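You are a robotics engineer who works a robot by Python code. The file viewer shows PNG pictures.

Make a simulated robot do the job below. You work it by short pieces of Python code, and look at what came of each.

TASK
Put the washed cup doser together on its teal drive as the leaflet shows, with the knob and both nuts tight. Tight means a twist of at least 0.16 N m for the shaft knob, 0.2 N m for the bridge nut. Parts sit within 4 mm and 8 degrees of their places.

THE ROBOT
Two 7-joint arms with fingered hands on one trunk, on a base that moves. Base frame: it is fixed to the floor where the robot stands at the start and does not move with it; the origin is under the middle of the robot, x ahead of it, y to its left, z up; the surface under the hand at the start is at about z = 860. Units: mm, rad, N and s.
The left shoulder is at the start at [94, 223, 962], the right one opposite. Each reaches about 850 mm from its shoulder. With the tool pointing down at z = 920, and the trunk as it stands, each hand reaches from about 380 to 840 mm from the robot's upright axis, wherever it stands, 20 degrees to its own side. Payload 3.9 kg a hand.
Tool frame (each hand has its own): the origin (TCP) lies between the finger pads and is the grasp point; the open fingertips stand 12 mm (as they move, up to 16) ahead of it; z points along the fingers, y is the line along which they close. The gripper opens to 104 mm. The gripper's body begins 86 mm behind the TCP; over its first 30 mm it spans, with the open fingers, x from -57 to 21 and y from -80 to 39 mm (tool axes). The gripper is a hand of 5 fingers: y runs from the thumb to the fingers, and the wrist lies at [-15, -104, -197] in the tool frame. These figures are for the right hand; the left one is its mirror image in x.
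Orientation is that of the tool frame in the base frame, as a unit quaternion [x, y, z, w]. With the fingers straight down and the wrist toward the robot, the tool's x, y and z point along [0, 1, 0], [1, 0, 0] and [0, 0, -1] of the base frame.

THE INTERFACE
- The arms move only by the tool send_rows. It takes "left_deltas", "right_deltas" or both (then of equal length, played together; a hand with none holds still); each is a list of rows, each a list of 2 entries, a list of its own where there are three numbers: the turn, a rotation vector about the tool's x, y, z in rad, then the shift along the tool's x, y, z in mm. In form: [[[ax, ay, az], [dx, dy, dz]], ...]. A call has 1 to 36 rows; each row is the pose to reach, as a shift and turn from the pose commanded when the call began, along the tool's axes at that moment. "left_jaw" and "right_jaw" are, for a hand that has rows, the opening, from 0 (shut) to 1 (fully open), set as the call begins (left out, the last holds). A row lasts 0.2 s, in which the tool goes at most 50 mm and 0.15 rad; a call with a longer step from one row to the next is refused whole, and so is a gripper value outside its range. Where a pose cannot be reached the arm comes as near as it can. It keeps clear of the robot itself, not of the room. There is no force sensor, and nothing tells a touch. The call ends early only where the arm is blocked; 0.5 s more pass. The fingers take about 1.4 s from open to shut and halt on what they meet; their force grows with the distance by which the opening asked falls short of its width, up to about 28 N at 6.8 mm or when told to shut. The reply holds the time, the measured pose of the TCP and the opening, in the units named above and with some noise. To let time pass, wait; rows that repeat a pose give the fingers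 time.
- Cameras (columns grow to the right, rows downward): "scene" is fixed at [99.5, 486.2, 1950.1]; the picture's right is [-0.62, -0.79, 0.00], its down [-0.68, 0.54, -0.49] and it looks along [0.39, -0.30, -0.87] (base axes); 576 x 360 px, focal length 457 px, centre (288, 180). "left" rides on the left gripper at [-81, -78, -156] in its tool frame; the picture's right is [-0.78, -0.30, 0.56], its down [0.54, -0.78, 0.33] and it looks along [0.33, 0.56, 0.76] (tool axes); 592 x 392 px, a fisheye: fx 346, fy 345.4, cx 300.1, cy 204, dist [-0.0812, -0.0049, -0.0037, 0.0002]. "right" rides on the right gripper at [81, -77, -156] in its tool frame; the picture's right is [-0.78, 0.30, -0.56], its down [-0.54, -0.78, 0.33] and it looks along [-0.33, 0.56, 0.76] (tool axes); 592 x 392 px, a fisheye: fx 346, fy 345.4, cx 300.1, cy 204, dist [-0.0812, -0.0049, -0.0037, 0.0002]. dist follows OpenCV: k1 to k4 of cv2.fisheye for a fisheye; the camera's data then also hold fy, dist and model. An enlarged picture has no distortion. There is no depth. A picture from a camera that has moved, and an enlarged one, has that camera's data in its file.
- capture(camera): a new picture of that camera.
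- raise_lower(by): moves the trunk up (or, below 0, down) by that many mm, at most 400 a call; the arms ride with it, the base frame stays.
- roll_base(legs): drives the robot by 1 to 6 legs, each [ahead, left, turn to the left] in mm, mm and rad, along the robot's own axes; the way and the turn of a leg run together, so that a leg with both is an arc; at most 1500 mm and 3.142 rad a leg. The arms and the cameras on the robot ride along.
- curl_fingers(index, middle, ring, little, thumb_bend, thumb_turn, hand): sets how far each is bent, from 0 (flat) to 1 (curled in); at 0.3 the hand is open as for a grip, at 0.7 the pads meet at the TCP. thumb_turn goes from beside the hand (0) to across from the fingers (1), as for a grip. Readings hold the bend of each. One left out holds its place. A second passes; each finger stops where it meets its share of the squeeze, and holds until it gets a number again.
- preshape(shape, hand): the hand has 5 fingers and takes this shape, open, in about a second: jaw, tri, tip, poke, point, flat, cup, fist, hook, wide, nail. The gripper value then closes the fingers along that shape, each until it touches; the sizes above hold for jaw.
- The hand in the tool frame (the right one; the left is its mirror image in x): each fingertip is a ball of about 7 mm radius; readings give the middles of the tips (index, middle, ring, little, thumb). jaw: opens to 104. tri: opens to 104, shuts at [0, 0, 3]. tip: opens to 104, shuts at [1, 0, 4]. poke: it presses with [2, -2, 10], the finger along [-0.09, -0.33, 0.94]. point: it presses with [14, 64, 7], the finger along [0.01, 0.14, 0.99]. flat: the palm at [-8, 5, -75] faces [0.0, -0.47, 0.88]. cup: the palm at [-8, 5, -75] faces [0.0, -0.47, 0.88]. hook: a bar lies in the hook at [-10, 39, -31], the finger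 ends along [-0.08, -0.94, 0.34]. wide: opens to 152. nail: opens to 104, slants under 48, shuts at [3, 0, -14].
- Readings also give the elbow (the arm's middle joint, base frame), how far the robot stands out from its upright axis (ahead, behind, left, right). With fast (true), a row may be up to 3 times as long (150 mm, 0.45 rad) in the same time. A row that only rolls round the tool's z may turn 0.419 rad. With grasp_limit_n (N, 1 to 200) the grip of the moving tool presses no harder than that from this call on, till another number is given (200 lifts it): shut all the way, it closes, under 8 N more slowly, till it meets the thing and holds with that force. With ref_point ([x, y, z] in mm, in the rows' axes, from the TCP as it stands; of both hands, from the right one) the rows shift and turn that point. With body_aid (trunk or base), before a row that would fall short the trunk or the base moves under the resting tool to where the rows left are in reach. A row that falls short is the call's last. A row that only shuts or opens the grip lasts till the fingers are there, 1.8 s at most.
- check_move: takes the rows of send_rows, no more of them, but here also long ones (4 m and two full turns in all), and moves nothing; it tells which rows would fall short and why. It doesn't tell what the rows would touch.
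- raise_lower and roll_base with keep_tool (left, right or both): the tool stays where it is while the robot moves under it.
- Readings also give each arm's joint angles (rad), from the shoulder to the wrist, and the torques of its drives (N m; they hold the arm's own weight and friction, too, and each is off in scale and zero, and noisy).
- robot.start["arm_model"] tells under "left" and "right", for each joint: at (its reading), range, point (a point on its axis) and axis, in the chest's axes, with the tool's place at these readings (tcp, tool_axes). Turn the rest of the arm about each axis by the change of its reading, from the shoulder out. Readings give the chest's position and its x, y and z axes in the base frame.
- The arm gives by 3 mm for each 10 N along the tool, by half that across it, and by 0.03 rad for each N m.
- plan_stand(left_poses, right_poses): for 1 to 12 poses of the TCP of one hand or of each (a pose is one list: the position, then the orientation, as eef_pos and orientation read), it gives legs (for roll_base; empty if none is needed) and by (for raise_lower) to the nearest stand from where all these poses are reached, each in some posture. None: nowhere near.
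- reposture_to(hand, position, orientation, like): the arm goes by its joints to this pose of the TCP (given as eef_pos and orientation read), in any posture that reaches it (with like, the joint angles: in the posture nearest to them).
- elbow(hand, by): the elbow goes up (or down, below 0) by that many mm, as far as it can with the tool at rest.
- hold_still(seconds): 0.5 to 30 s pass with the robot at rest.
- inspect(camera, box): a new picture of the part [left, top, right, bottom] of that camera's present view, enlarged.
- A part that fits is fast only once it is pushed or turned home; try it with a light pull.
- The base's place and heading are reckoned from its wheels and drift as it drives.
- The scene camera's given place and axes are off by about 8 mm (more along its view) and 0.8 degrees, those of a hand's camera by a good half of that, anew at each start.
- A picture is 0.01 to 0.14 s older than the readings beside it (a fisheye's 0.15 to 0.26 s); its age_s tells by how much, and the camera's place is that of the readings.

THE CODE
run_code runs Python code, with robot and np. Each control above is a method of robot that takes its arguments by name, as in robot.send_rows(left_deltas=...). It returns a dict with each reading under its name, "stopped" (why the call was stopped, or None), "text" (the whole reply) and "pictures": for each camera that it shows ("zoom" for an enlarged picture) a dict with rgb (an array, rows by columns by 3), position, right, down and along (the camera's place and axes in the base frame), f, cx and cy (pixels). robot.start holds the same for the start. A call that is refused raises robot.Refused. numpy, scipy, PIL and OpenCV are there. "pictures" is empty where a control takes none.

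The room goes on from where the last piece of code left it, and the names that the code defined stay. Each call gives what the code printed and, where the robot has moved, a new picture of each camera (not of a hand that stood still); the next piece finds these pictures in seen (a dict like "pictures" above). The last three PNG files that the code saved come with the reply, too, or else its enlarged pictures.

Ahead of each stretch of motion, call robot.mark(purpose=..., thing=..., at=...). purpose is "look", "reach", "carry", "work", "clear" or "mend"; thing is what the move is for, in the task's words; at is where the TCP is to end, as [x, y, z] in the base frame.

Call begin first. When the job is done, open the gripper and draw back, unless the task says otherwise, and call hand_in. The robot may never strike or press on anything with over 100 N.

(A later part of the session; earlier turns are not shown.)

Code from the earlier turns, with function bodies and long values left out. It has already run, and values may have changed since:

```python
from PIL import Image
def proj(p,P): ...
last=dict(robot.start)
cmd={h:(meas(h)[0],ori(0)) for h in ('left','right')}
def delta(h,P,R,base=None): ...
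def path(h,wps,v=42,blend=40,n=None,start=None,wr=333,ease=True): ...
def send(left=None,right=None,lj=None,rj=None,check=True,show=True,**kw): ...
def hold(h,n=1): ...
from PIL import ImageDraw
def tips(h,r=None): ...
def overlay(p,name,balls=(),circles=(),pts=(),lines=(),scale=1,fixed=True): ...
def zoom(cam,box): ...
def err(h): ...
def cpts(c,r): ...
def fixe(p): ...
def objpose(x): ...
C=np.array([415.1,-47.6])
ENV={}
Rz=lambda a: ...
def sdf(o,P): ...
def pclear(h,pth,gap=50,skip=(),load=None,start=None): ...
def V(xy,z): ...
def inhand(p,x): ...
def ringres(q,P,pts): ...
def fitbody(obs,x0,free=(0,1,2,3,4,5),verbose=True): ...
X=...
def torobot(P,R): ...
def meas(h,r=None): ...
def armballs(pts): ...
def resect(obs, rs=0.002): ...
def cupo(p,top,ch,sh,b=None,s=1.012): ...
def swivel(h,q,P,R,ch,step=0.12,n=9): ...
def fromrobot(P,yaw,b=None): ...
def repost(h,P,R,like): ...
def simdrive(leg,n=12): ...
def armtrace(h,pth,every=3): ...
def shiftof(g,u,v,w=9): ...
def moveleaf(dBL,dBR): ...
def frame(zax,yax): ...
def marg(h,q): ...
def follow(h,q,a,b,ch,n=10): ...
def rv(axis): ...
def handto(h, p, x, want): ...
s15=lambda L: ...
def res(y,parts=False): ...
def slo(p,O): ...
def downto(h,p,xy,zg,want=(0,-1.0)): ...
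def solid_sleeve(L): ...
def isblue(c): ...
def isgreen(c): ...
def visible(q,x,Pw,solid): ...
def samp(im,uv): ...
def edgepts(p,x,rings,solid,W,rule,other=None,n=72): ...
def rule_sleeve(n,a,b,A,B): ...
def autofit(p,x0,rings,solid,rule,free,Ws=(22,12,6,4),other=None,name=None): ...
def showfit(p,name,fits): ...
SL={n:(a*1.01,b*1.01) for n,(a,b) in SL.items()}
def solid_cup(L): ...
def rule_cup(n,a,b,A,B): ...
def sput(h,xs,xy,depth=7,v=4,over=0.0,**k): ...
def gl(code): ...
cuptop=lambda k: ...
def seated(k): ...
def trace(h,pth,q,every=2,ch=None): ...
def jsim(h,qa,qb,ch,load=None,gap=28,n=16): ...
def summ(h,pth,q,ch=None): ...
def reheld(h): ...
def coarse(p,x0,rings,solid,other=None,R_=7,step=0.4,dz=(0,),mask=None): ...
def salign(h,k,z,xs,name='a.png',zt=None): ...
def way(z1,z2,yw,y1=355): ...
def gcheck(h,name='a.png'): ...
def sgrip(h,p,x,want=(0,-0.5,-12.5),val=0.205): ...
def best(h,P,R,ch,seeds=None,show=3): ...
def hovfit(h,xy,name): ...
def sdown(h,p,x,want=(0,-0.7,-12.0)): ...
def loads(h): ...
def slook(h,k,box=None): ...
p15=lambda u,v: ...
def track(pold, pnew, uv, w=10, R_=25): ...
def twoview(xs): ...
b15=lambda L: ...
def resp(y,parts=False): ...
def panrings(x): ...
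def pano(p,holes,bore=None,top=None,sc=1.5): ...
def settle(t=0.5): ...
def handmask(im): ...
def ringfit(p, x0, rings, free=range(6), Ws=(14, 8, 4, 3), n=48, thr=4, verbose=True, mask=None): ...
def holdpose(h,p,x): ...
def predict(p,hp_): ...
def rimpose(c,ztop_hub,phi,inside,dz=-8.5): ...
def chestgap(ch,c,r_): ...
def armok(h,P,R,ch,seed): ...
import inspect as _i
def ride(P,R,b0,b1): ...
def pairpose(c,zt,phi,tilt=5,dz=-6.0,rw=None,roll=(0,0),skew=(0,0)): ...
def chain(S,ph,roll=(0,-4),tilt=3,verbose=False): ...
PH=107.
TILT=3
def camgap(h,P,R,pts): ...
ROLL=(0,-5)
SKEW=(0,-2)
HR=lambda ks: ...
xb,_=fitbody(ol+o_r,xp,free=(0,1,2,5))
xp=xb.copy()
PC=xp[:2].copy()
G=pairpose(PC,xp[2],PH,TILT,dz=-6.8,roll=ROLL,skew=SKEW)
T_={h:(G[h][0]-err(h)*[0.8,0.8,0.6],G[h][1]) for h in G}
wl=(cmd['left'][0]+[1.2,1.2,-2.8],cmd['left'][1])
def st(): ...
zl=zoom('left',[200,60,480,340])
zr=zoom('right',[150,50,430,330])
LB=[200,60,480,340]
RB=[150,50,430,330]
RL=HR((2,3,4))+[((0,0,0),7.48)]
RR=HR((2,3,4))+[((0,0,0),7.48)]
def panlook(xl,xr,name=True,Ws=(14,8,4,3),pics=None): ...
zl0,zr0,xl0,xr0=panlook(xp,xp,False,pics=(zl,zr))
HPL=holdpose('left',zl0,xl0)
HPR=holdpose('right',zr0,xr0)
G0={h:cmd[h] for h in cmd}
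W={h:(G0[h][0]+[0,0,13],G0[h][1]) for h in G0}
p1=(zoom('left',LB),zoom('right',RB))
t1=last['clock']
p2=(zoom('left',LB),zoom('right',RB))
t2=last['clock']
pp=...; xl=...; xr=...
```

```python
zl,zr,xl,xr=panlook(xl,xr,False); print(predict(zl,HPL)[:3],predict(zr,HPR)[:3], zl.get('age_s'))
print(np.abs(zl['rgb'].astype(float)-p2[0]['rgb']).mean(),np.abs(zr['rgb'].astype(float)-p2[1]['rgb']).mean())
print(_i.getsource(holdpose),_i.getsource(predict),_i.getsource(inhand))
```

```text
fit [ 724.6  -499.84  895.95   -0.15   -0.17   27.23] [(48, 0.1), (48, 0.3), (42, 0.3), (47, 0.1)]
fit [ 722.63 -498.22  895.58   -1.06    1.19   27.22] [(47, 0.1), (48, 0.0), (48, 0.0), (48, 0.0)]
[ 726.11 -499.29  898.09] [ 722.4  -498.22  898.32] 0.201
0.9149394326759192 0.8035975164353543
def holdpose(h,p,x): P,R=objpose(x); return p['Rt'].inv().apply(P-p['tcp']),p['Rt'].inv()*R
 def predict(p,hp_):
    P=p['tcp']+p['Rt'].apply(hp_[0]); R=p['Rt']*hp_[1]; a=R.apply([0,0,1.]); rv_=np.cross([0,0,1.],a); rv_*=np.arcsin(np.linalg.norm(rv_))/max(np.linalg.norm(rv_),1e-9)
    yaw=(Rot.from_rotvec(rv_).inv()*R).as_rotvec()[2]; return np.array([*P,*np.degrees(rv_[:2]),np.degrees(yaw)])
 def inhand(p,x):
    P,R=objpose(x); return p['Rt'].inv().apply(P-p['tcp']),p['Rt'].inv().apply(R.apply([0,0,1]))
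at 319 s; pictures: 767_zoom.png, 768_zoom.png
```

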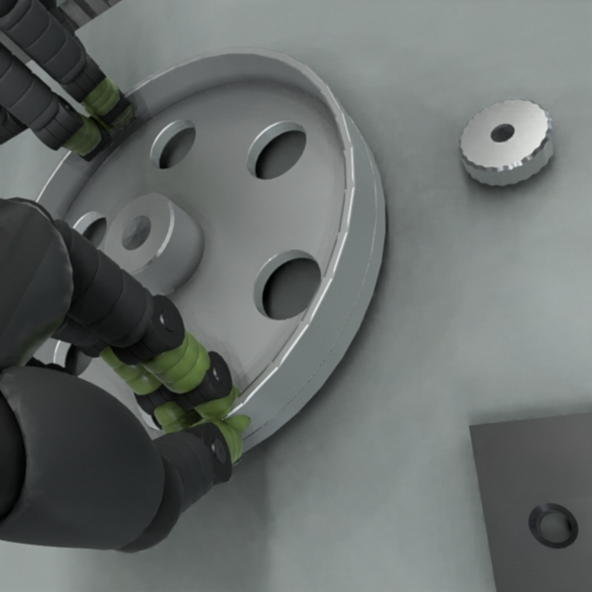

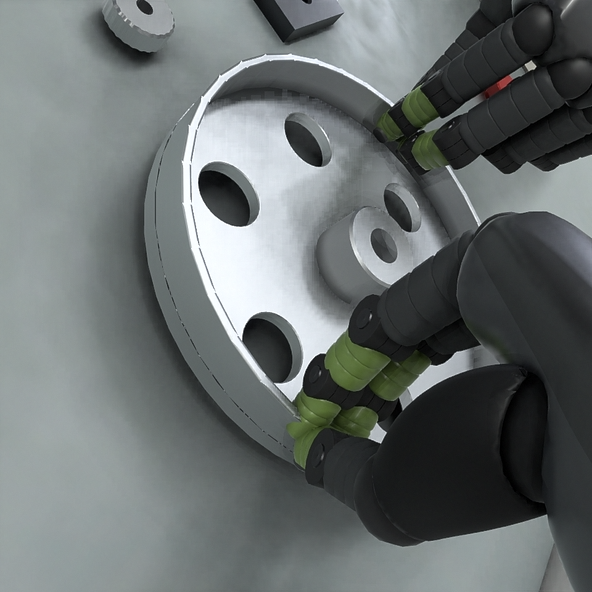

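```python
def both(xnow,wps,**k):
    # wps: (centre xyz,yaw); both hands ride rigidly with the pan
    P0=np.array(xnow[:3],float); cp=path('left',[(np.array(p,float),Rz(a-xnow[5])) for p,a in wps],start=(P0,Rz(0)),**k)
    return {h:[(p+R.apply(cmd[h][0]-P0),R*cmd[h][1]) for p,R in cp] for h in ('left','right')},cp
xn=(xl+xr)/2; xn[2]+=2
B,cp=both(xn,[((718,-490,950),27.2),((600,-280,1025),26),((520,-90,1032),25),(V(C,1031),24.85)],v=33,blend=[30,80,60])
print(len(cp),[p.round().tolist() for p,R in cp[::3]])
for h in B: print(summ(h,B[h],last[h+'_joint angles'])); pclear(h,B[h],6,skip=('table',))
t=np.linspace(0,2*np.pi,48); ring=np.vstack([np.c_[r_*np.cos(t),r_*np.sin(t),0*t-27] for r_ in (88,60,30,5)]+[np.c_[88*np.cos(t),88*np.sin(t),0*t-3]])
bb={}
for i,(p,R) in enumerate(cp):
    for n,v in ENV.items():
        d=float(sdf(v,p+ring).min())
        if d<bb.get(n,(1e9,))[0]: bb[n]=(round(d),i)
print(sorted((v,k) for k,v in bb.items())[:6])
for h in B: trace(h,B[h],last[h+'_joint angles'],3)
print(robot.check_move(**{h+'_deltas':[delta(h,*x) for x in B[h]] for h in B})['text'])
```

```text
22 [[722.0, -497.0, 909.0], [695.0, -450.0, 964.0], [651.0, -371.0, 992.0], [608.0, -291.0, 1017.0], [569.0, -206.0, 1028.0], [530.0, -120.0, 1031.0], [456.0, -64.0, 1031.0], [415.0, -48.0, 1031.0]]
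(array([ 2.08,  1.66, -1.4 ,  2.15,  2.36, -1.53, -0.73]), array([ 134.,  259., 1077.]), 0, (46, 'shaft', 0), np.float64(1.53))
left 22 rows, clear [(18.1, 'studL', 19), (19.3, 'postL', 19), (51.1, 'shaft', 18), (52.2, 's1', 20)]
(array([ 2.44,  0.19, -1.82,  1.9 ,  2.34, -0.6 , -0.28]), array([ 453., -535., 1288.]), 0, (57, 'wall', 0), np.float64(1.59))
right 22 rows, clear [(29.9, 'postR', 21), (30.1, 'studR', 21), (53.5, 's4', 21), (58.1, 'wall', 0)]
[((10, 20), 'shaft'), ((16, 18), 'postR'), ((18, 13), 'leaf'), ((21, 0), 'table'), ((21, 21), 'postL'), ((22, 18), 'studR')]
0 [ 699. -413.  903.] [ 1.8  0.  -1.6  1.1  1.9 -0.9 -0.4] 0 [ 496.  -58. 1101.] [(46, 'shaft')]
3 [ 672. -366.  959.] [ 1.9  0.2 -1.6  1.3  1.9 -0.9 -0.3] 0 [ 485.   -0. 1136.] [(69, 'studL')]
6 [ 629. -287.  987.] [ 2.   0.5 -1.6  1.6  2.  -1.  -0.3] 0 [ 451.   83. 1151.] [(56, 'studL')]
9 [ 586. -206. 1011.] [ 2.   0.7 -1.6  1.8  2.  -1.  -0.3] 0 [ 400.  154. 1152.] [(78, 'studL')]
12 [ 548. -121. 1022.] [ 2.   1.  -1.5  1.9  2.1 -1.2 -0.4] 0 [ 334.  210. 1137.] [(104, 'studL')]
15 [ 510.  -35. 1025.] [ 2.   1.2 -1.5  2.   2.2 -1.3 -0.6] 0 [ 261.  245. 1116.] [(121, 'studL')]
18 [ 436.   21. 1026.] [ 2.1  1.5 -1.4  2.1  2.3 -1.5 -0.7] 0 [ 176.  260. 1091.] [(145, 'studL')]
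21 [ 395.   38. 1025.] [ 2.1  1.7 -1.4  2.1  2.4 -1.5 -0.7] 0 [ 134.  259. 1077.] [(157, 's3')]
0 [ 748. -577.  904.] [ 1.8  0.8 -1.8  0.8  2.4 -1.6 -1.8] 0 [ 472. -701. 1104.] [(57, 'wall')]
3 [ 720. -530.  960.] [ 2.   0.8 -1.8  1.1  2.4 -1.5 -1.5] 0 [ 455. -717. 1133.] [(89, 'wall')]
6 [ 675. -451.  988.] [ 2.1  0.8 -1.8  1.4  2.4 -1.3 -1.3] 0 [ 445. -722. 1152.] [(141, 'wall')]
9 [ 632. -371. 1013.] [ 2.1  0.8 -1.8  1.6  2.4 -1.2 -1. ] 0 [ 451. -704. 1176.] [(158, 'table')]
12 [ 592. -286. 1024.] [ 2.2  0.6 -1.8  1.7  2.4 -1.  -0.8] 0 [ 468. -662. 1202.] [(158, 'table')]
15 [ 552. -201. 1027.] [ 2.3  0.4 -1.8  1.7  2.4 -0.9 -0.6] 0 [ 481. -600. 1229.] [(158, 'table')]
18 [ 478. -145. 1027.] [ 2.4  0.3 -1.8  1.8  2.4 -0.7 -0.4] 0 [ 468. -554. 1266.] [(158, 'table')]
21 [ 437. -128. 1027.] [ 2.4  0.2 -1.8  1.9  2.3 -0.6 -0.3] 0 [ 453. -535. 1288.] [(158, 'table')]
every row is in reach
left fingertips at the last pose, as now bent (base frame): [[400.0, 33.0, 1021.0], [415.0, 36.0, 1021.0], [429.0, 49.0, 1089.0], [439.0, 53.0, 1094.0], [404.0, 41.0, 1022.0]]
right fingertips at the last pose, as now bent (base frame): [[438.0, -130.0, 1023.0], [453.0, -125.0, 1024.0], [466.0, -133.0, 1094.0], [478.0, -132.0, 1100.0], [447.0, -135.0, 1025.0]]
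at 319 s; pictures: scene
```

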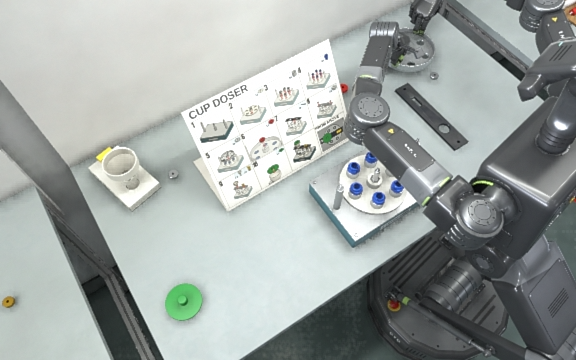

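```python
B,cp=both(xn,[((716,-488,950),27.2),((575,-290,1025),26),((528,-150,1033),25.3),((497,-58,1033),25),(V(C,1032),24.85)],v=33,blend=[30,70,50,45])
bb={}
for i,(p,R) in enumerate(cp):
    for n,v in ENV.items():
        d=float(sdf(v,p+ring).min())
        if d<bb.get(n,(1e9,))[0]: bb[n]=(round(d),i)
print(len(cp),sorted((v,k) for k,v in bb.items())[:6])
assert min(pclear(h,B[h],6,skip=('table',)) for h in B)>12
HPL=holdpose('left',zl,xl); HPR=holdpose('right',zr,xr)
robot.mark(purpose='carry',thing='pan',at=torobot(*B['left'][-1])[0].tolist())
r=send(left=B['left']+B['left'][-1:],right=B['right']+B['right'][-1:]); st()
pp=(zoom('left',LB),zoom('right',RB)); print(predict(pp[0],HPL),predict(pp[1],HPR))
zl,zr,xl,xr=panlook(predict(pp[0],HPL),predict(pp[1],HPR),pics=pp,Ws=(22,14,8,4,3))
```

```text
22 [((11, 20), 'shaft'), ((21, 0), 'table'), ((21, 20), 'postR'), ((21, 21), 'postL'), ((26, 0), 'nutR'), ((27, 20), 'studR')]
left 22 rows, clear [(11.9, 'studL', 19), (14.1, 'postL', 19), (53.4, 's1', 19), (54.1, 's0', 16)]
right 22 rows, clear [(30.2, 'postR', 21), (30.4, 'studR', 21), (54.5, 's4', 21), (58.2, 'wall', 0)]
Traceback (most recent call last):
  File "code290", line 8, in <module>
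    assert min(pclear(h,B[h],6,skip=('table',)) for h in B)>12
           ^^^^^^^^^^^^^^^^^^^^^^^^^^^^^^^^^^^^^^^^^^^^^^^^^^^
AssertionError
at 319 s; pictures: none, as the robot has not moved
```

```python
B,cp=both(xn,[((716,-488,950),27.2),((575,-290,1025),26),((530,-150,1033),25.3),((492,-68,1034),25),(V(C,1032),24.85)],v=33,blend=[30,70,50,40])
bb={}
for i,(p,R) in enumerate(cp):
    for n,v in ENV.items():
        d=float(sdf(v,p+ring).min())
        if d<bb.get(n,(1e9,))[0]: bb[n]=(round(d),i)
print(len(cp),sorted((v,k) for k,v in bb.items())[:6])
assert min(pclear(h,B[h],6,skip=('table',)) for h in B)>13
HPL=holdpose('left',zl,xl); HPR=holdpose('right',zr,xr)
robot.mark(purpose='carry',thing='pan',at=torobot(*B['left'][-1])[0].tolist())
r=send(left=B['left']+B['left'][-1:],right=B['right']+B['right'][-1:]); st()
pp=(zoom('left',LB),zoom('right',RB)); print(predict(pp[0],HPL),predict(pp[1],HPR))
zl,zr,xl,xr=panlook(predict(pp[0],HPL),predict(pp[1],HPR),pics=pp,Ws=(22,14,8,4,3))
```

```text
22 [((11, 20), 'shaft'), ((19, 19), 'postR'), ((20, 0), 'table'), ((21, 21), 'postL'), ((25, 19), 'studR'), ((26, 0), 'nutR')]
left 22 rows, clear [(15.6, 'studL', 19), (17.5, 'postL', 19), (53.5, 's1', 20), (54.7, 's0', 16)]
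right 22 rows, clear [(30.2, 'postR', 21), (30.4, 'studR', 21), (54.5, 's4', 21), (58.2, 'wall', 0)]
clock 324.7 stopped None base [145.8, -291.8, 0.085] chest [154.6, -289.7, 1081.6]
left [ 397.53   35.51 1023.4 ] err [ 2.35 -2.   -2.97] [-0.23  0.   -0.57] gap 0.0 q [ 2.05  1.63 -1.39  2.15  2.35 -1.5  -0.72]
right [ 434.65 -129.79 1027.6 ] err [-2.32 -1.69 -0.19] [ 0.35 -0.04  0.32] gap 0.1 q [ 2.41  0.22 -1.8   1.92  2.3  -0.61 -0.27]
left [ 397.5   35.5 1023.4] err [ 2.3 -2.  -3. ] gap 0.0 [[-8.8, 1.4, 3.6], [8.2, 1.8, 3.1], [-1.2, -4.4, 2.1]] z [1019.9 1020.4 1021.1] [6.57, -2.89, 4.67, -1.83, 0.54, 0.95, 0.06]
right [ 434.7 -129.8 1027.6] err [-2.3 -1.7 -0.2] gap 0.1 [[8.3, 1.8, 3.2], [-6.6, 2.7, 2.5], [0.6, -5.6, 1.4]] z [1023.8 1025.9 1025.8] [12.45, 4.05, 7.51, -4.97, -0.09, 0.96, -0.11]
[ 418.01  -46.54 1028.5    -0.35   -0.07   25.03] [ 414.01  -46.5  1030.96   -0.59    0.78   25.  ]
fit [ 416.04  -48.1  1028.41   -0.6     1.41   22.57] [(48, 0.1), (48, 0.1), (46, 0.3), (48, 0.1)]
fit [ 414.9   -47.77 1030.92   -1.7     0.37   23.19] [(48, 0.1), (48, 0.0), (48, 0.0), (48, 0.0)]
at 325 s; pictures: scene, right, left, a.png, b.png
```

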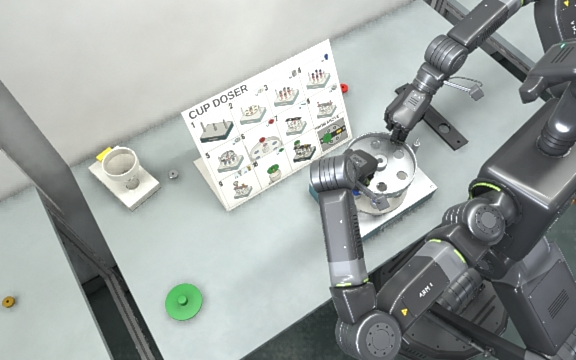

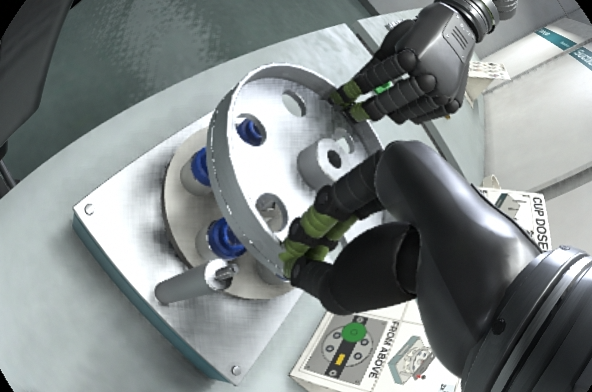

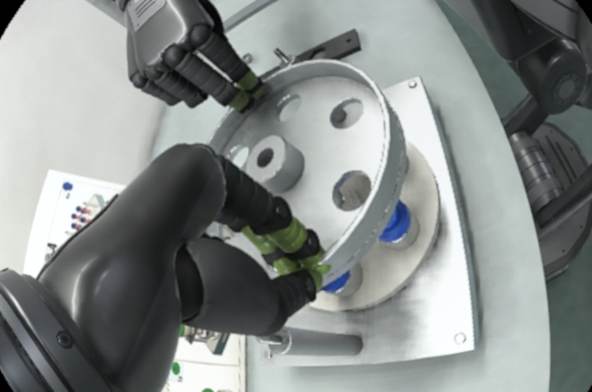

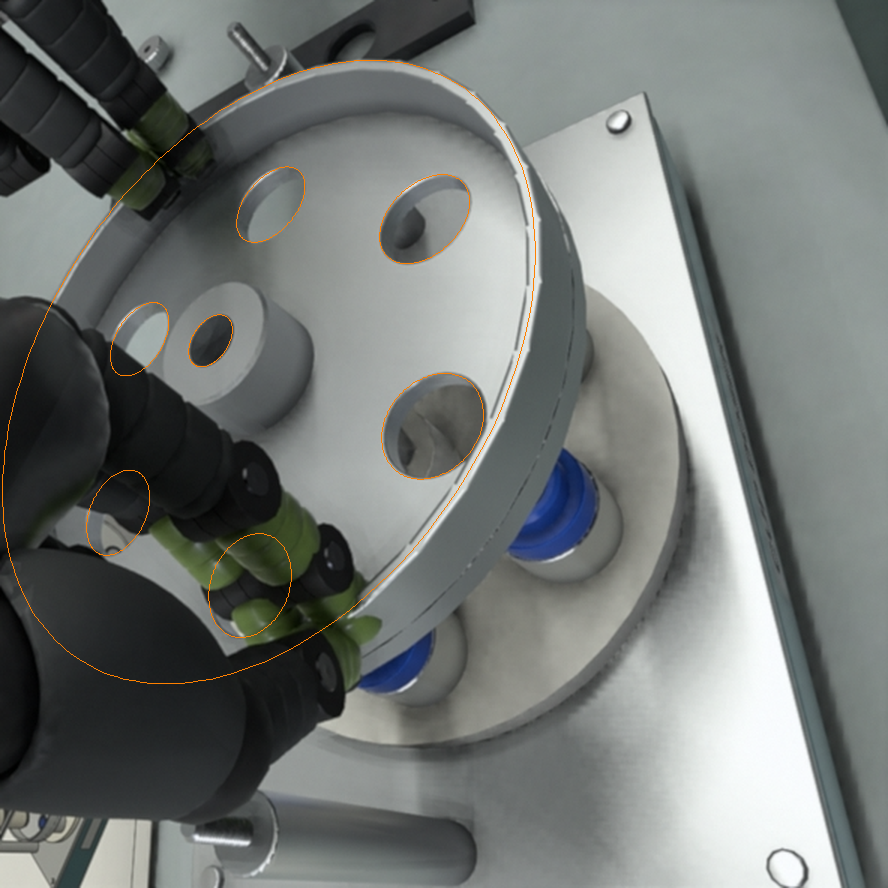

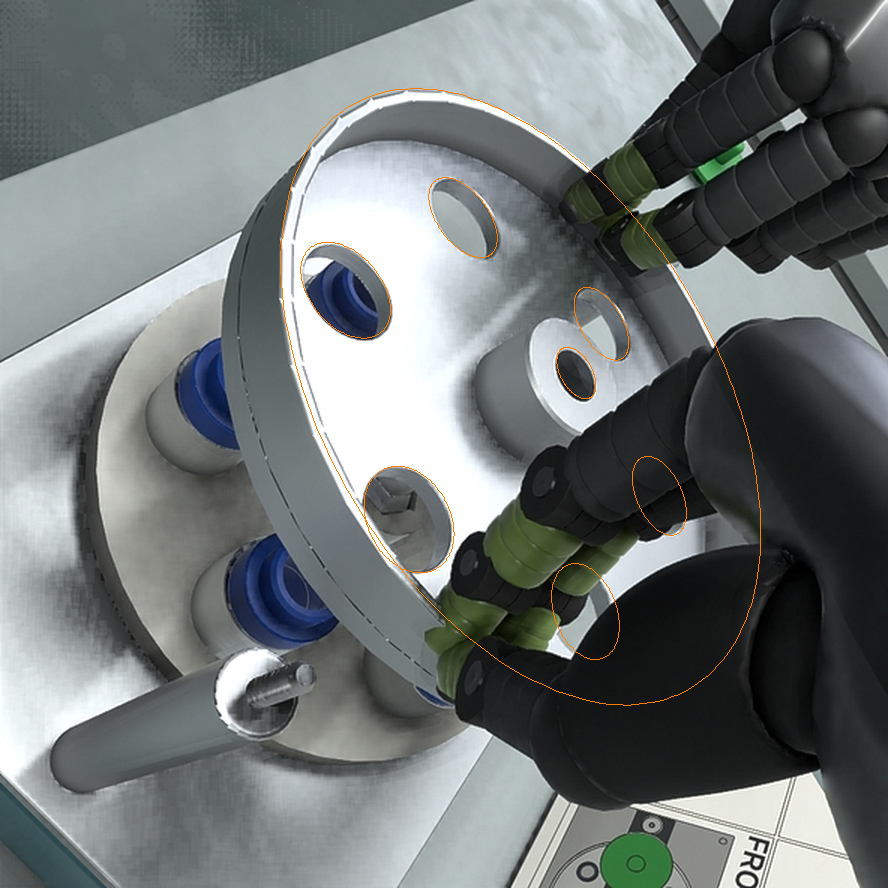

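```python
zl2=zoom('left',[230,200,490,392]); zr2=zoom('right',[60,180,270,390])
overlay(zl2,'a.png',pts=[X[k] for k in ('sNL','studL','sFL')],circles=[(V(X['studL'],1012),9)],scale=1.5)
overlay(zr2,'b.png',pts=[X[k] for k in ('sNR','studR','sFR')],circles=[(V(X['studR'],1012),9)],scale=1.5)
overlay(zl,'c.png',pts=[X[k] for k in ('sNL','studL','sNR','studR')],circles=[(V(C,922.5),95)],scale=1.5)
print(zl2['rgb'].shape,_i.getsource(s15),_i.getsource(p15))
```

```text
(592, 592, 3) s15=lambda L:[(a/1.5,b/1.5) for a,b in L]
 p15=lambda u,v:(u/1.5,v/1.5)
at 325 s; pictures: a.png, b.png, c.png
```

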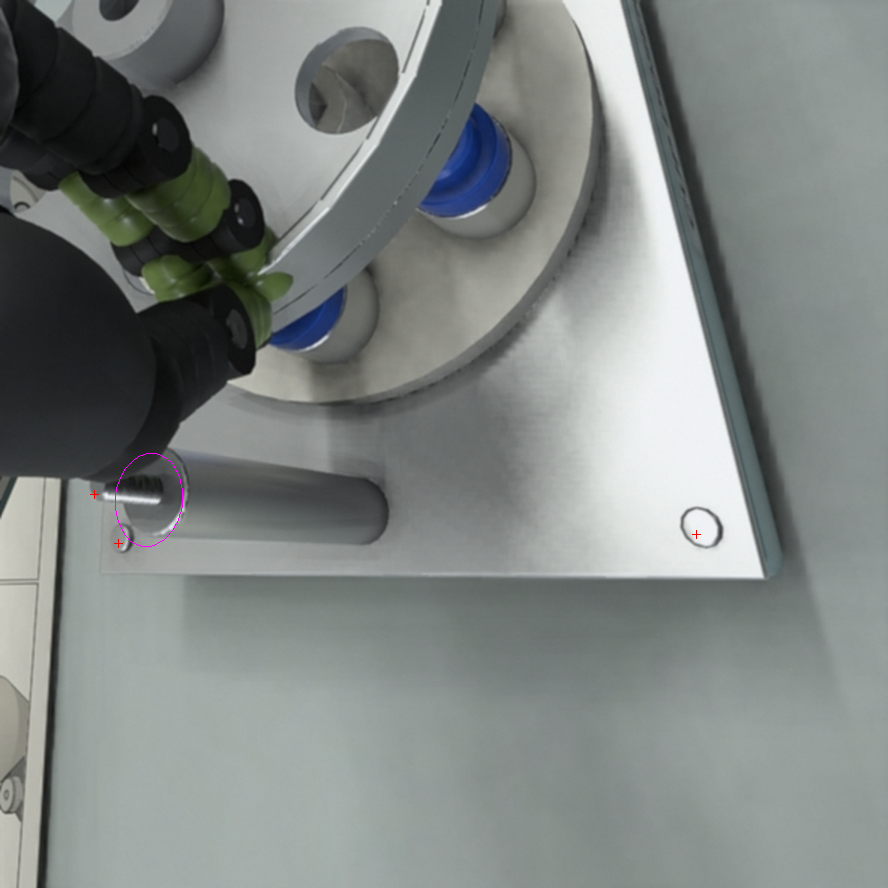

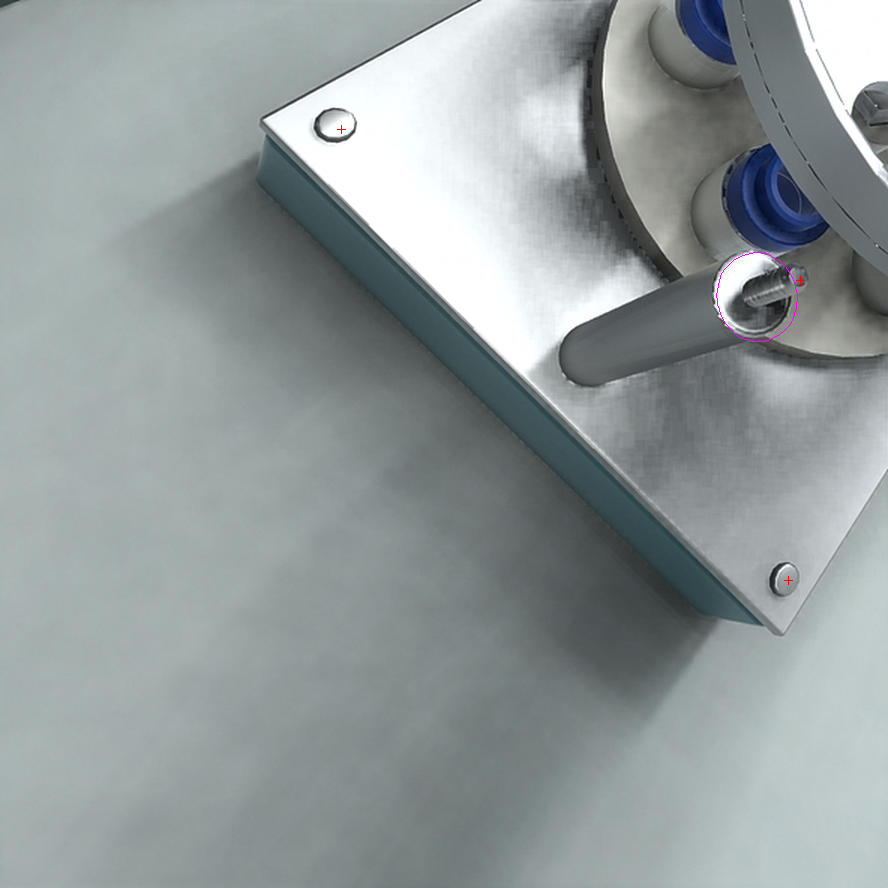

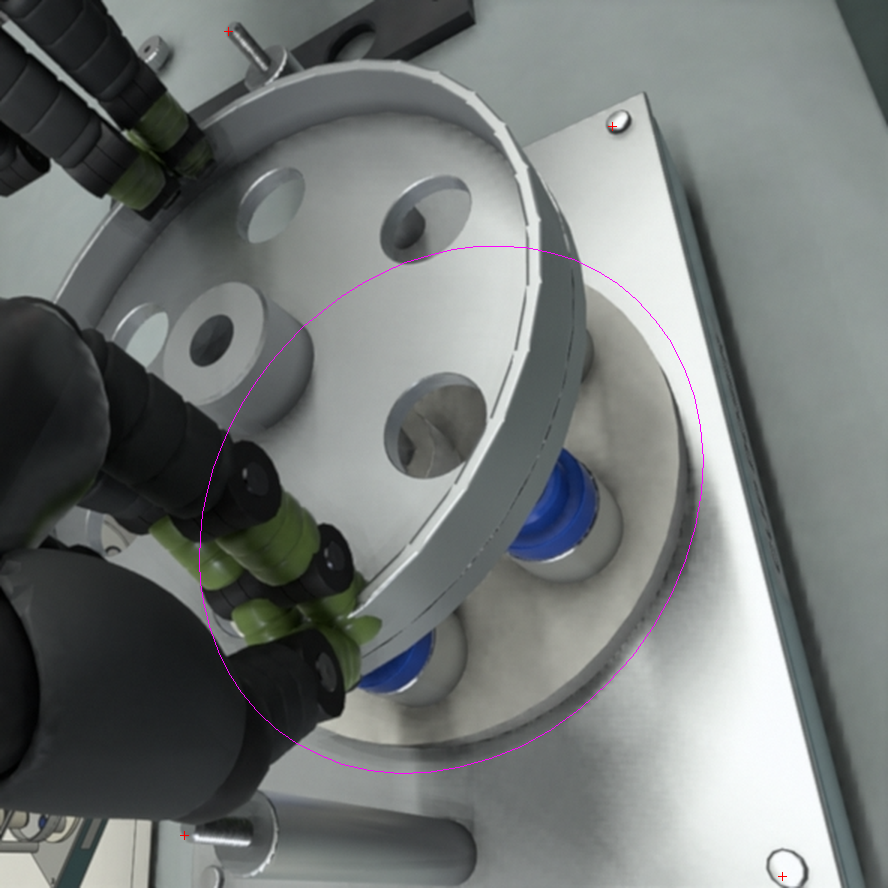

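```python
resect([(zl,X['studR'],p15(233,28)),(zl,X['sNR'],p15(618,121)),(zl,X['sNL'],p15(786,867)),(zl2,X['sNL'],p15(701,527)),(zl2,X['sFL'],p15(122,537)),(zl2,X['studL'],p15(99,490))])
resect([(zr2,X['sNR'],p15(335,124)),(zr2,X['sFR'],p15(786,579)),(zr2,X['studR'],p15(798,276)),(zr,X['studR'],p15(305,678))])
def panboth(zl,zr,xl,xr,Ws=(14,8,4,3)):
    xl,ol=ringfit(zl,xl,RL,Ws=Ws); xr,o_r=ringfit(zr,xr,RR,Ws=Ws)
    x,_=fitbody(ol+o_r,(xl+xr)/2,verbose=False); P,R=objpose(x)
    print('both',x,'bottom centre',(P+R.apply([0,0,-27])).round(1),[round(float(np.abs(ringres(fixe(o[0]),P+R.apply(cpts(o[1],o[2])),o[3])).mean()),1) for o in ol+o_r]); return x
xb=panboth(zl,zr,xl,xr)
```

```text
camera offset [1.01 0.99 0.33] [ 0.09 -0.06  0.05] [[0, -1], [-1, 0], [0, 2], [0, 1], [0, 1], [1, -2]]
camera offset [ 1.2   0.61 -1.25] [-0.04 -0.07 -0.  ] [[0, 1], [0, 0], [0, 1], [0, -1]]
fit [ 416.77  -47.58 1028.46   -0.6     0.23   23.12] [(48, 0.1), (48, 0.2), (46, 0.3), (48, 0.1)]
fit [ 416.13  -46.78 1029.16   -1.63    0.19   22.7 ] [(48, 0.1), (48, 0.1), (48, 0.0), (48, 0.0)]
both [ 416.26  -46.78 1029.16   -0.97    0.31   22.97] bottom centre [ 416.1  -47.2 1002.2] [0.9, 0.4, 0.7, 0.2, 0.8, 0.4, 0.6, 0.2]
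at 325 s; pictures: none, as the robot has not moved
```

```python
def bothto(xnow,goals,**k):
    Po,Ro=objpose(xnow); cp=path('left',[objpose(g) for g in goals],start=(Po,Ro),**k)
    return {h:[(p+(R*Ro.inv()).apply(cmd[h][0]-Po),R*Ro.inv()*cmd[h][1]) for p,R in cp] for h in ('left','right')}
CP=(415.3,-47.7)
HPL=holdpose('left',zl,xb); HPR=holdpose('right',zr,xb)
B=bothto(xb,[[*CP,1019,0,0,24.85],[*CP,997,0,0,24.85]],v=6,blend=3); print(len(B['left']))
robot.mark(purpose='carry',thing='pan',at=torobot(*B['left'][-1])[0].tolist())
r=send(left=B['left']+B['left'][-1:],right=B['right']+B['right'][-1:]); st()
zl=zoom('left',LB); zr=zoom('right',RB); print(predict(zl,HPL),predict(zr,HPR))
zl,zr,xl,xr=panlook(predict(zl,HPL),predict(zr,HPR),pics=(zl,zr),Ws=(14,8,4,3))
```

```text
9
clock 326.9 stopped None base [145.8, -291.9, 0.085] chest [154.3, -289.8, 1081.6]
left [394.53  34.63 994.6 ] err [ 3.05 -1.26 -0.93] [ 0.07  0.16 -0.7 ] gap 0.0 q [ 2.    1.68 -1.42  2.22  2.29 -1.44 -0.74]
right [ 435.95 -129.9   994.3 ] err [-2.73 -1.63 -0.08] [-0.33  0.11  0.07] gap 0.1 q [ 2.35  0.21 -1.85  1.95  2.23 -0.54 -0.27]
left [394.5  34.6 994.6] err [ 3.  -1.3 -0.9] gap 0.0 [[-9.2, 1.7, 3.1], [8.2, 2.2, 3.5], [-0.9, -4.2, 2.6]] z [991.5 991.2 991.8] [7.06, -1.98, 4.75, -2.24, 0.44, 0.9, -0.03]
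right [ 436.  -129.9  994.3] err [-2.7 -1.6 -0.1] gap 0.1 [[8.3, 1.8, 3.2], [-6.3, 2.8, 3.3], [1.8, -4.7, 1.3]] z [990.5 991.8 992.5] [13.45, 3.38, 7.48, -4.74, -0.12, 1.06, -0.08]
[416.61 -47.41 999.16   0.12   0.22  24.71] [415.45 -47.95 995.85  -0.6    0.14  24.49]
fit [415.81 -48.57 998.36   0.69   1.27  23.97] [(48, 0.1), (48, 0.1), (41, 0.4), (48, 0.1)]
fit [415.33 -47.95 997.34   1.     1.52  24.5 ] [(48, 0.2), (48, 0.1), (48, 0.1), (48, 0.0)]
at 327 s; pictures: scene, right, left, a.png, b.png
```

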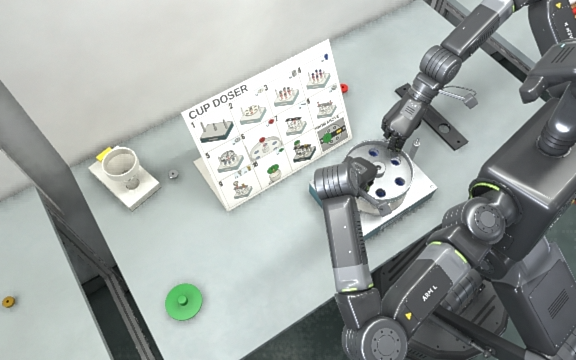

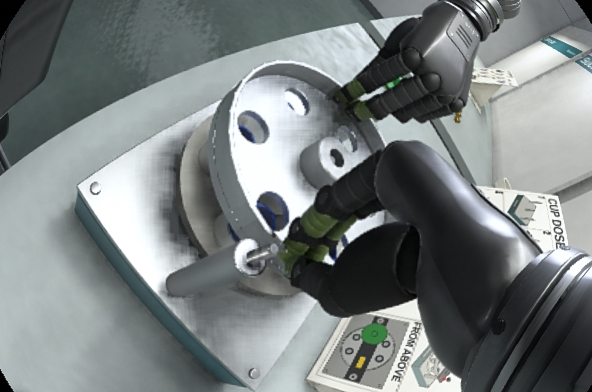

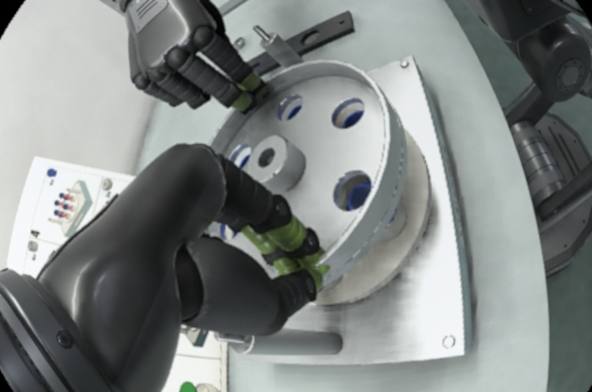

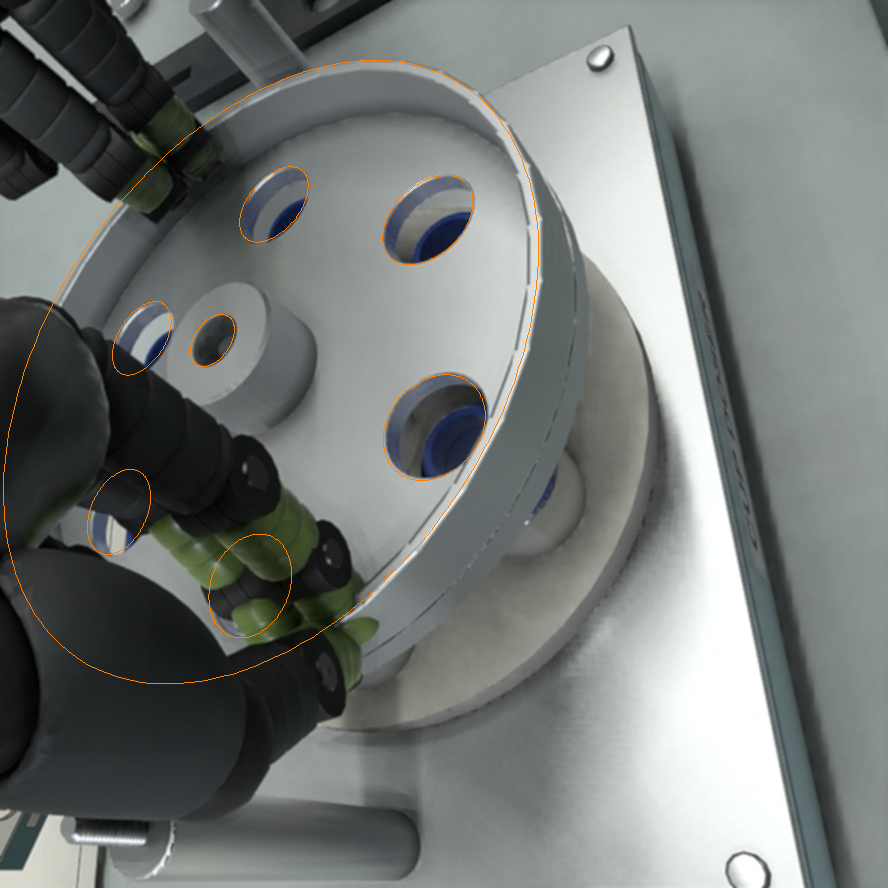

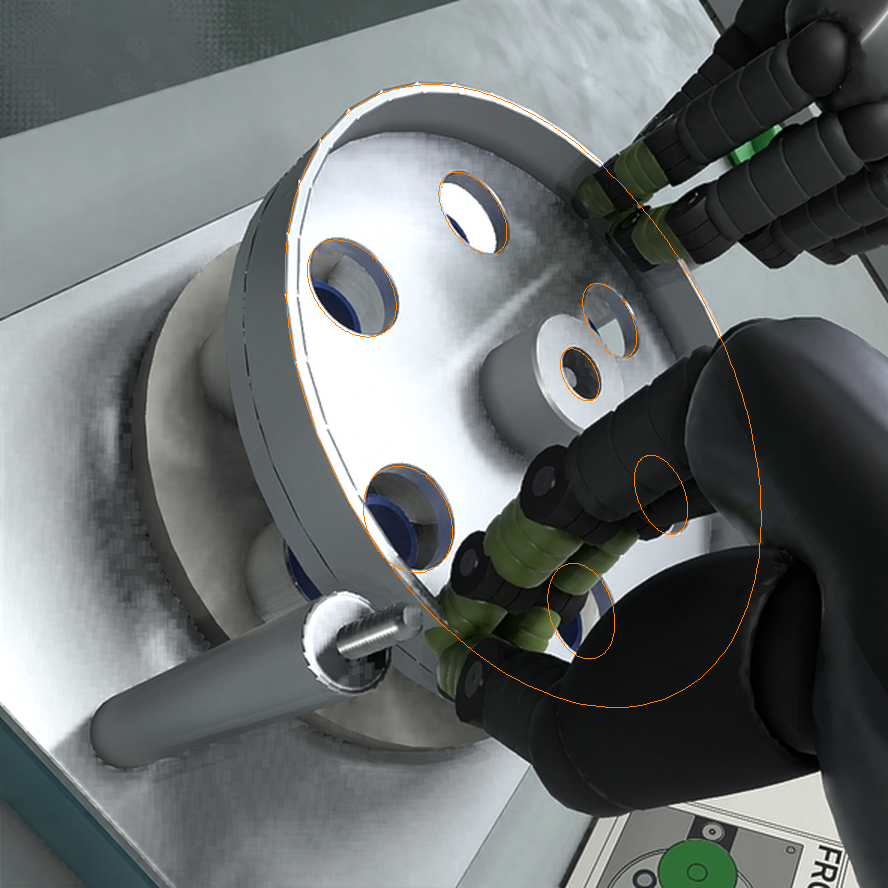

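```python
print(SL)
zr2=zoom('right',[60,170,280,390]); zl2=zoom('left',[290,150,410,270]); zl3=zoom('left',[290,70,410,190])
resect([(zl,X['sNR'],p15(600,57)),(zl,X['sNL'],p15(747,872)),(zl,X['studL'],p15(68,830))])
overlay(zr2,'b.png',pts=[X[k] for k in ('sNR','studR','sFR')],circles=[(V(X['studR'],1012),9)],scale=1.5)
SP=[V(np.array([416,-48.])+60*np.array([np.cos(t),np.sin(t)]),962.8) for t in np.radians(24.85+60*np.arange(6))]
for p,n in ((zl2,'a.png'),(zl3,'c.png')):
    im=Image.fromarray(p['rgb'].astype(np.uint8)).convert('RGB').resize((888,888),Image.LANCZOS); d=ImageDraw.Draw(im)
    for c in SP:
        for r_ in (12.4,9.5): d.line([tuple(u) for u in (proj(fixe(p),cpts(c,r_))+.5)*1.5],fill=(255,128,0))
    im.save(n)
```

```text
{'bore': (0.0, 8.8274), 'cham': (-1.3130000000000002, 11.665500000000002), 'base': (-8.08, 11.665500000000002), 'ctop': (-8.08, 15.8772), 'cbot': (-17.776000000000003, 15.8772), 'bot': (-34.946000000000005, 11.6958)}
camera offset [ 0.74  0.77 -0.2 ] [ 0.1  -0.02  0.03] [[-2, 0], [0, 2], [0, -2]]
at 327 s; pictures: b.png, a.png, c.png
```

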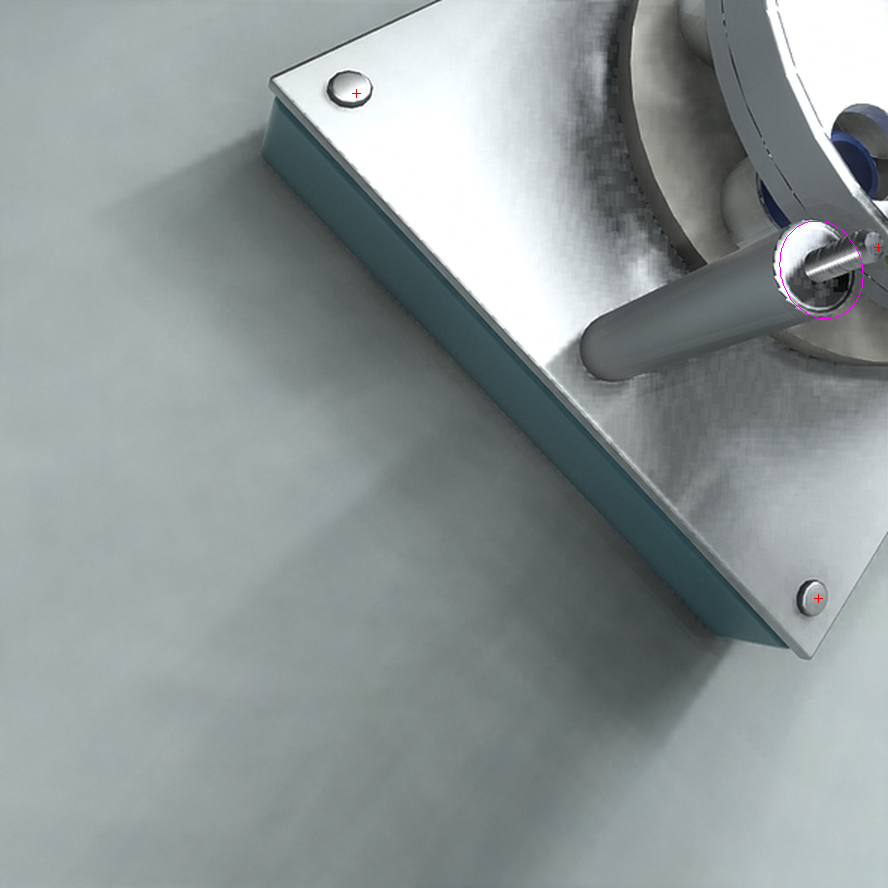

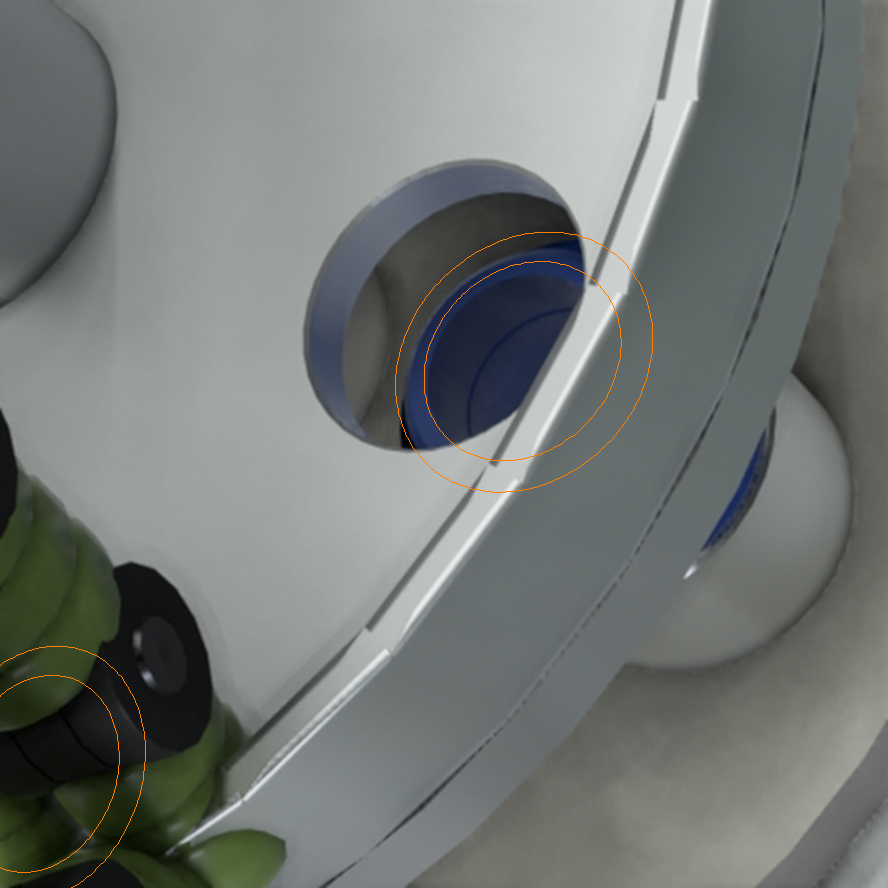

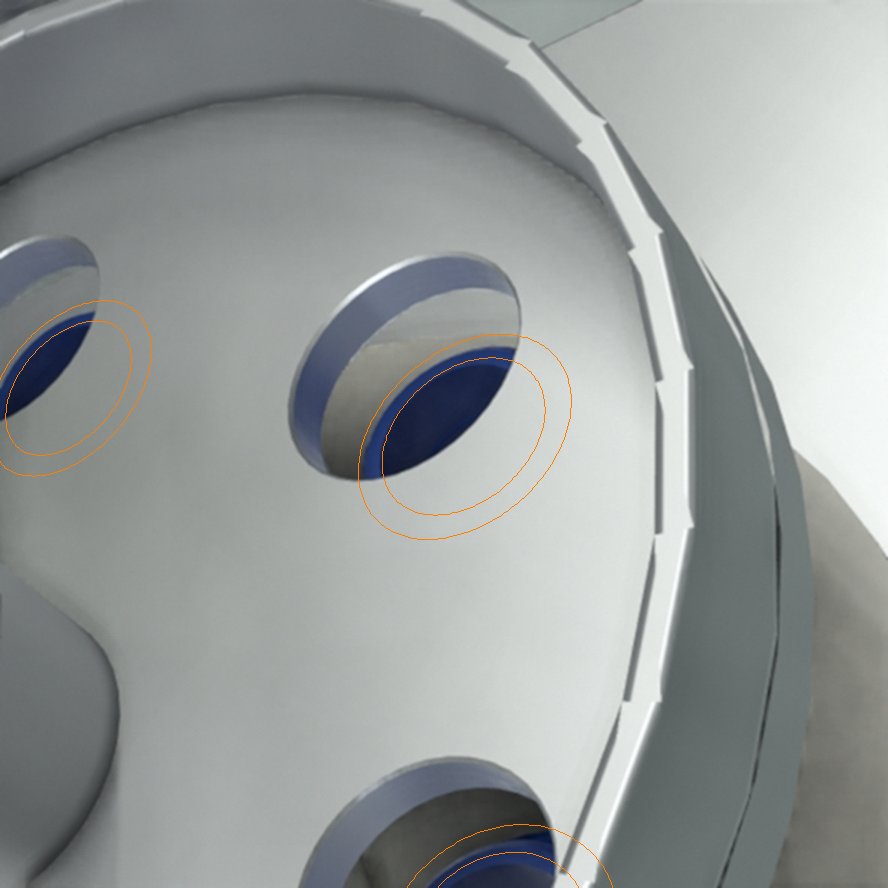

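```python
resect([(zr2,X['sNR'],p15(349,89)),(zr2,X['sFR'],p15(814,597)),(zr2,X['studR'],p15(873,244))])
xb=panboth(zl,zr,xl,xr)
xs=xb.copy(); xs[3:5]=0
B=bothto(xs,[[xs[0],xs[1],xs[2]-5,0,0,24.85],[xs[0],xs[1],980,0,0,24.85]],v=4.5,blend=2); print(len(B['left']))
robot.mark(purpose='carry',thing='pan',at=torobot(*B['left'][-1])[0].tolist())
HPL=holdpose('left',zl,xb); HPR=holdpose('right',zr,xb)
r=send(left=B['left']+B['left'][-1:],right=B['right']+B['right'][-1:]); st()
zl=zoom('left',LB); zr=zoom('right',RB); print(predict(zl,HPL),predict(zr,HPR))
zl,zr,xl,xr=panlook(predict(zl,HPL),predict(zr,HPR),pics=(zl,zr),Ws=(8,4,3))
```

```text
camera offset [ 1.27  0.65 -0.35] [-0.01 -0.06  0.  ] [[0, 0], [0, 0], [0, 0]]
fit [416.34 -48.63 997.53   1.22   0.92  24.52] [(48, 0.1), (48, 0.1), (41, 0.3), (48, 0.0)]
fit [415.99 -47.53 997.36   1.31   1.23  24.13] [(48, 0.2), (48, 0.1), (48, 0.0), (48, 0.1)]
both [416.   -48.2  997.95   1.21   1.35  24.24] bottom centre [415.4 -47.6 971. ] [0.3, 0.5, 0.9, 0.1, 0.4, 0.1, 0.5, 0.4]
7
clock 329.0 stopped None base [145.8, -291.9, 0.085] chest [155.1, -291.2, 1079.2]
left [393.33  34.73 980.4 ] err [ 2.74 -0.89  2.82] [-0.08 -0.43 -0.6 ] gap 0.0 q [ 1.99  1.71 -1.44  2.24  2.27 -1.4  -0.76]
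right [ 437.96 -129.01  980.4 ] err [-1.57 -0.99  3.98] [ 0.1   0.15 -0.06] gap 0.1 q [ 2.34  0.2  -1.87  1.96  2.22 -0.51 -0.29]
left [393.3  34.7 980.4] err [ 2.7 -0.9  2.8] gap 0.0 [[-8.0, 0.6, 3.1], [12.7, 3.5, 3.8], [-0.2, -5.0, 2.1]] z [977.2 977.  978.1] [3.52, -1.6, 3.01, -1.66, -0.77, 0.36, -0.14]
right [ 438.  -129.   980.4] err [-1.6 -1.   4. ] gap 0.1 [[7.1, 2.1, 3.2], [-5.9, 3.7, 4.6], [1.3, -2.9, 1.1]] z [976.7 976.6 979. ] [10.56, 0.82, 4.15, -1.97, -0.24, 0.17, -0.09]
[415.67 -48.07 984.59   1.14   0.78  25.01] [416.18 -47.38 985.01   1.6    1.29  24.77]
fit [415.51 -47.65 984.88   1.06   0.68  24.91] [(48, 0.1), (48, 0.0), (48, 0.0), (47, 0.1)]
fit [415.02 -46.67 984.3    0.5    1.05  25.28] [(48, 0.3), (48, 0.3), (48, 0.4), (47, 0.3)]
at 329 s; pictures: scene, right, left, a.png, b.png
```

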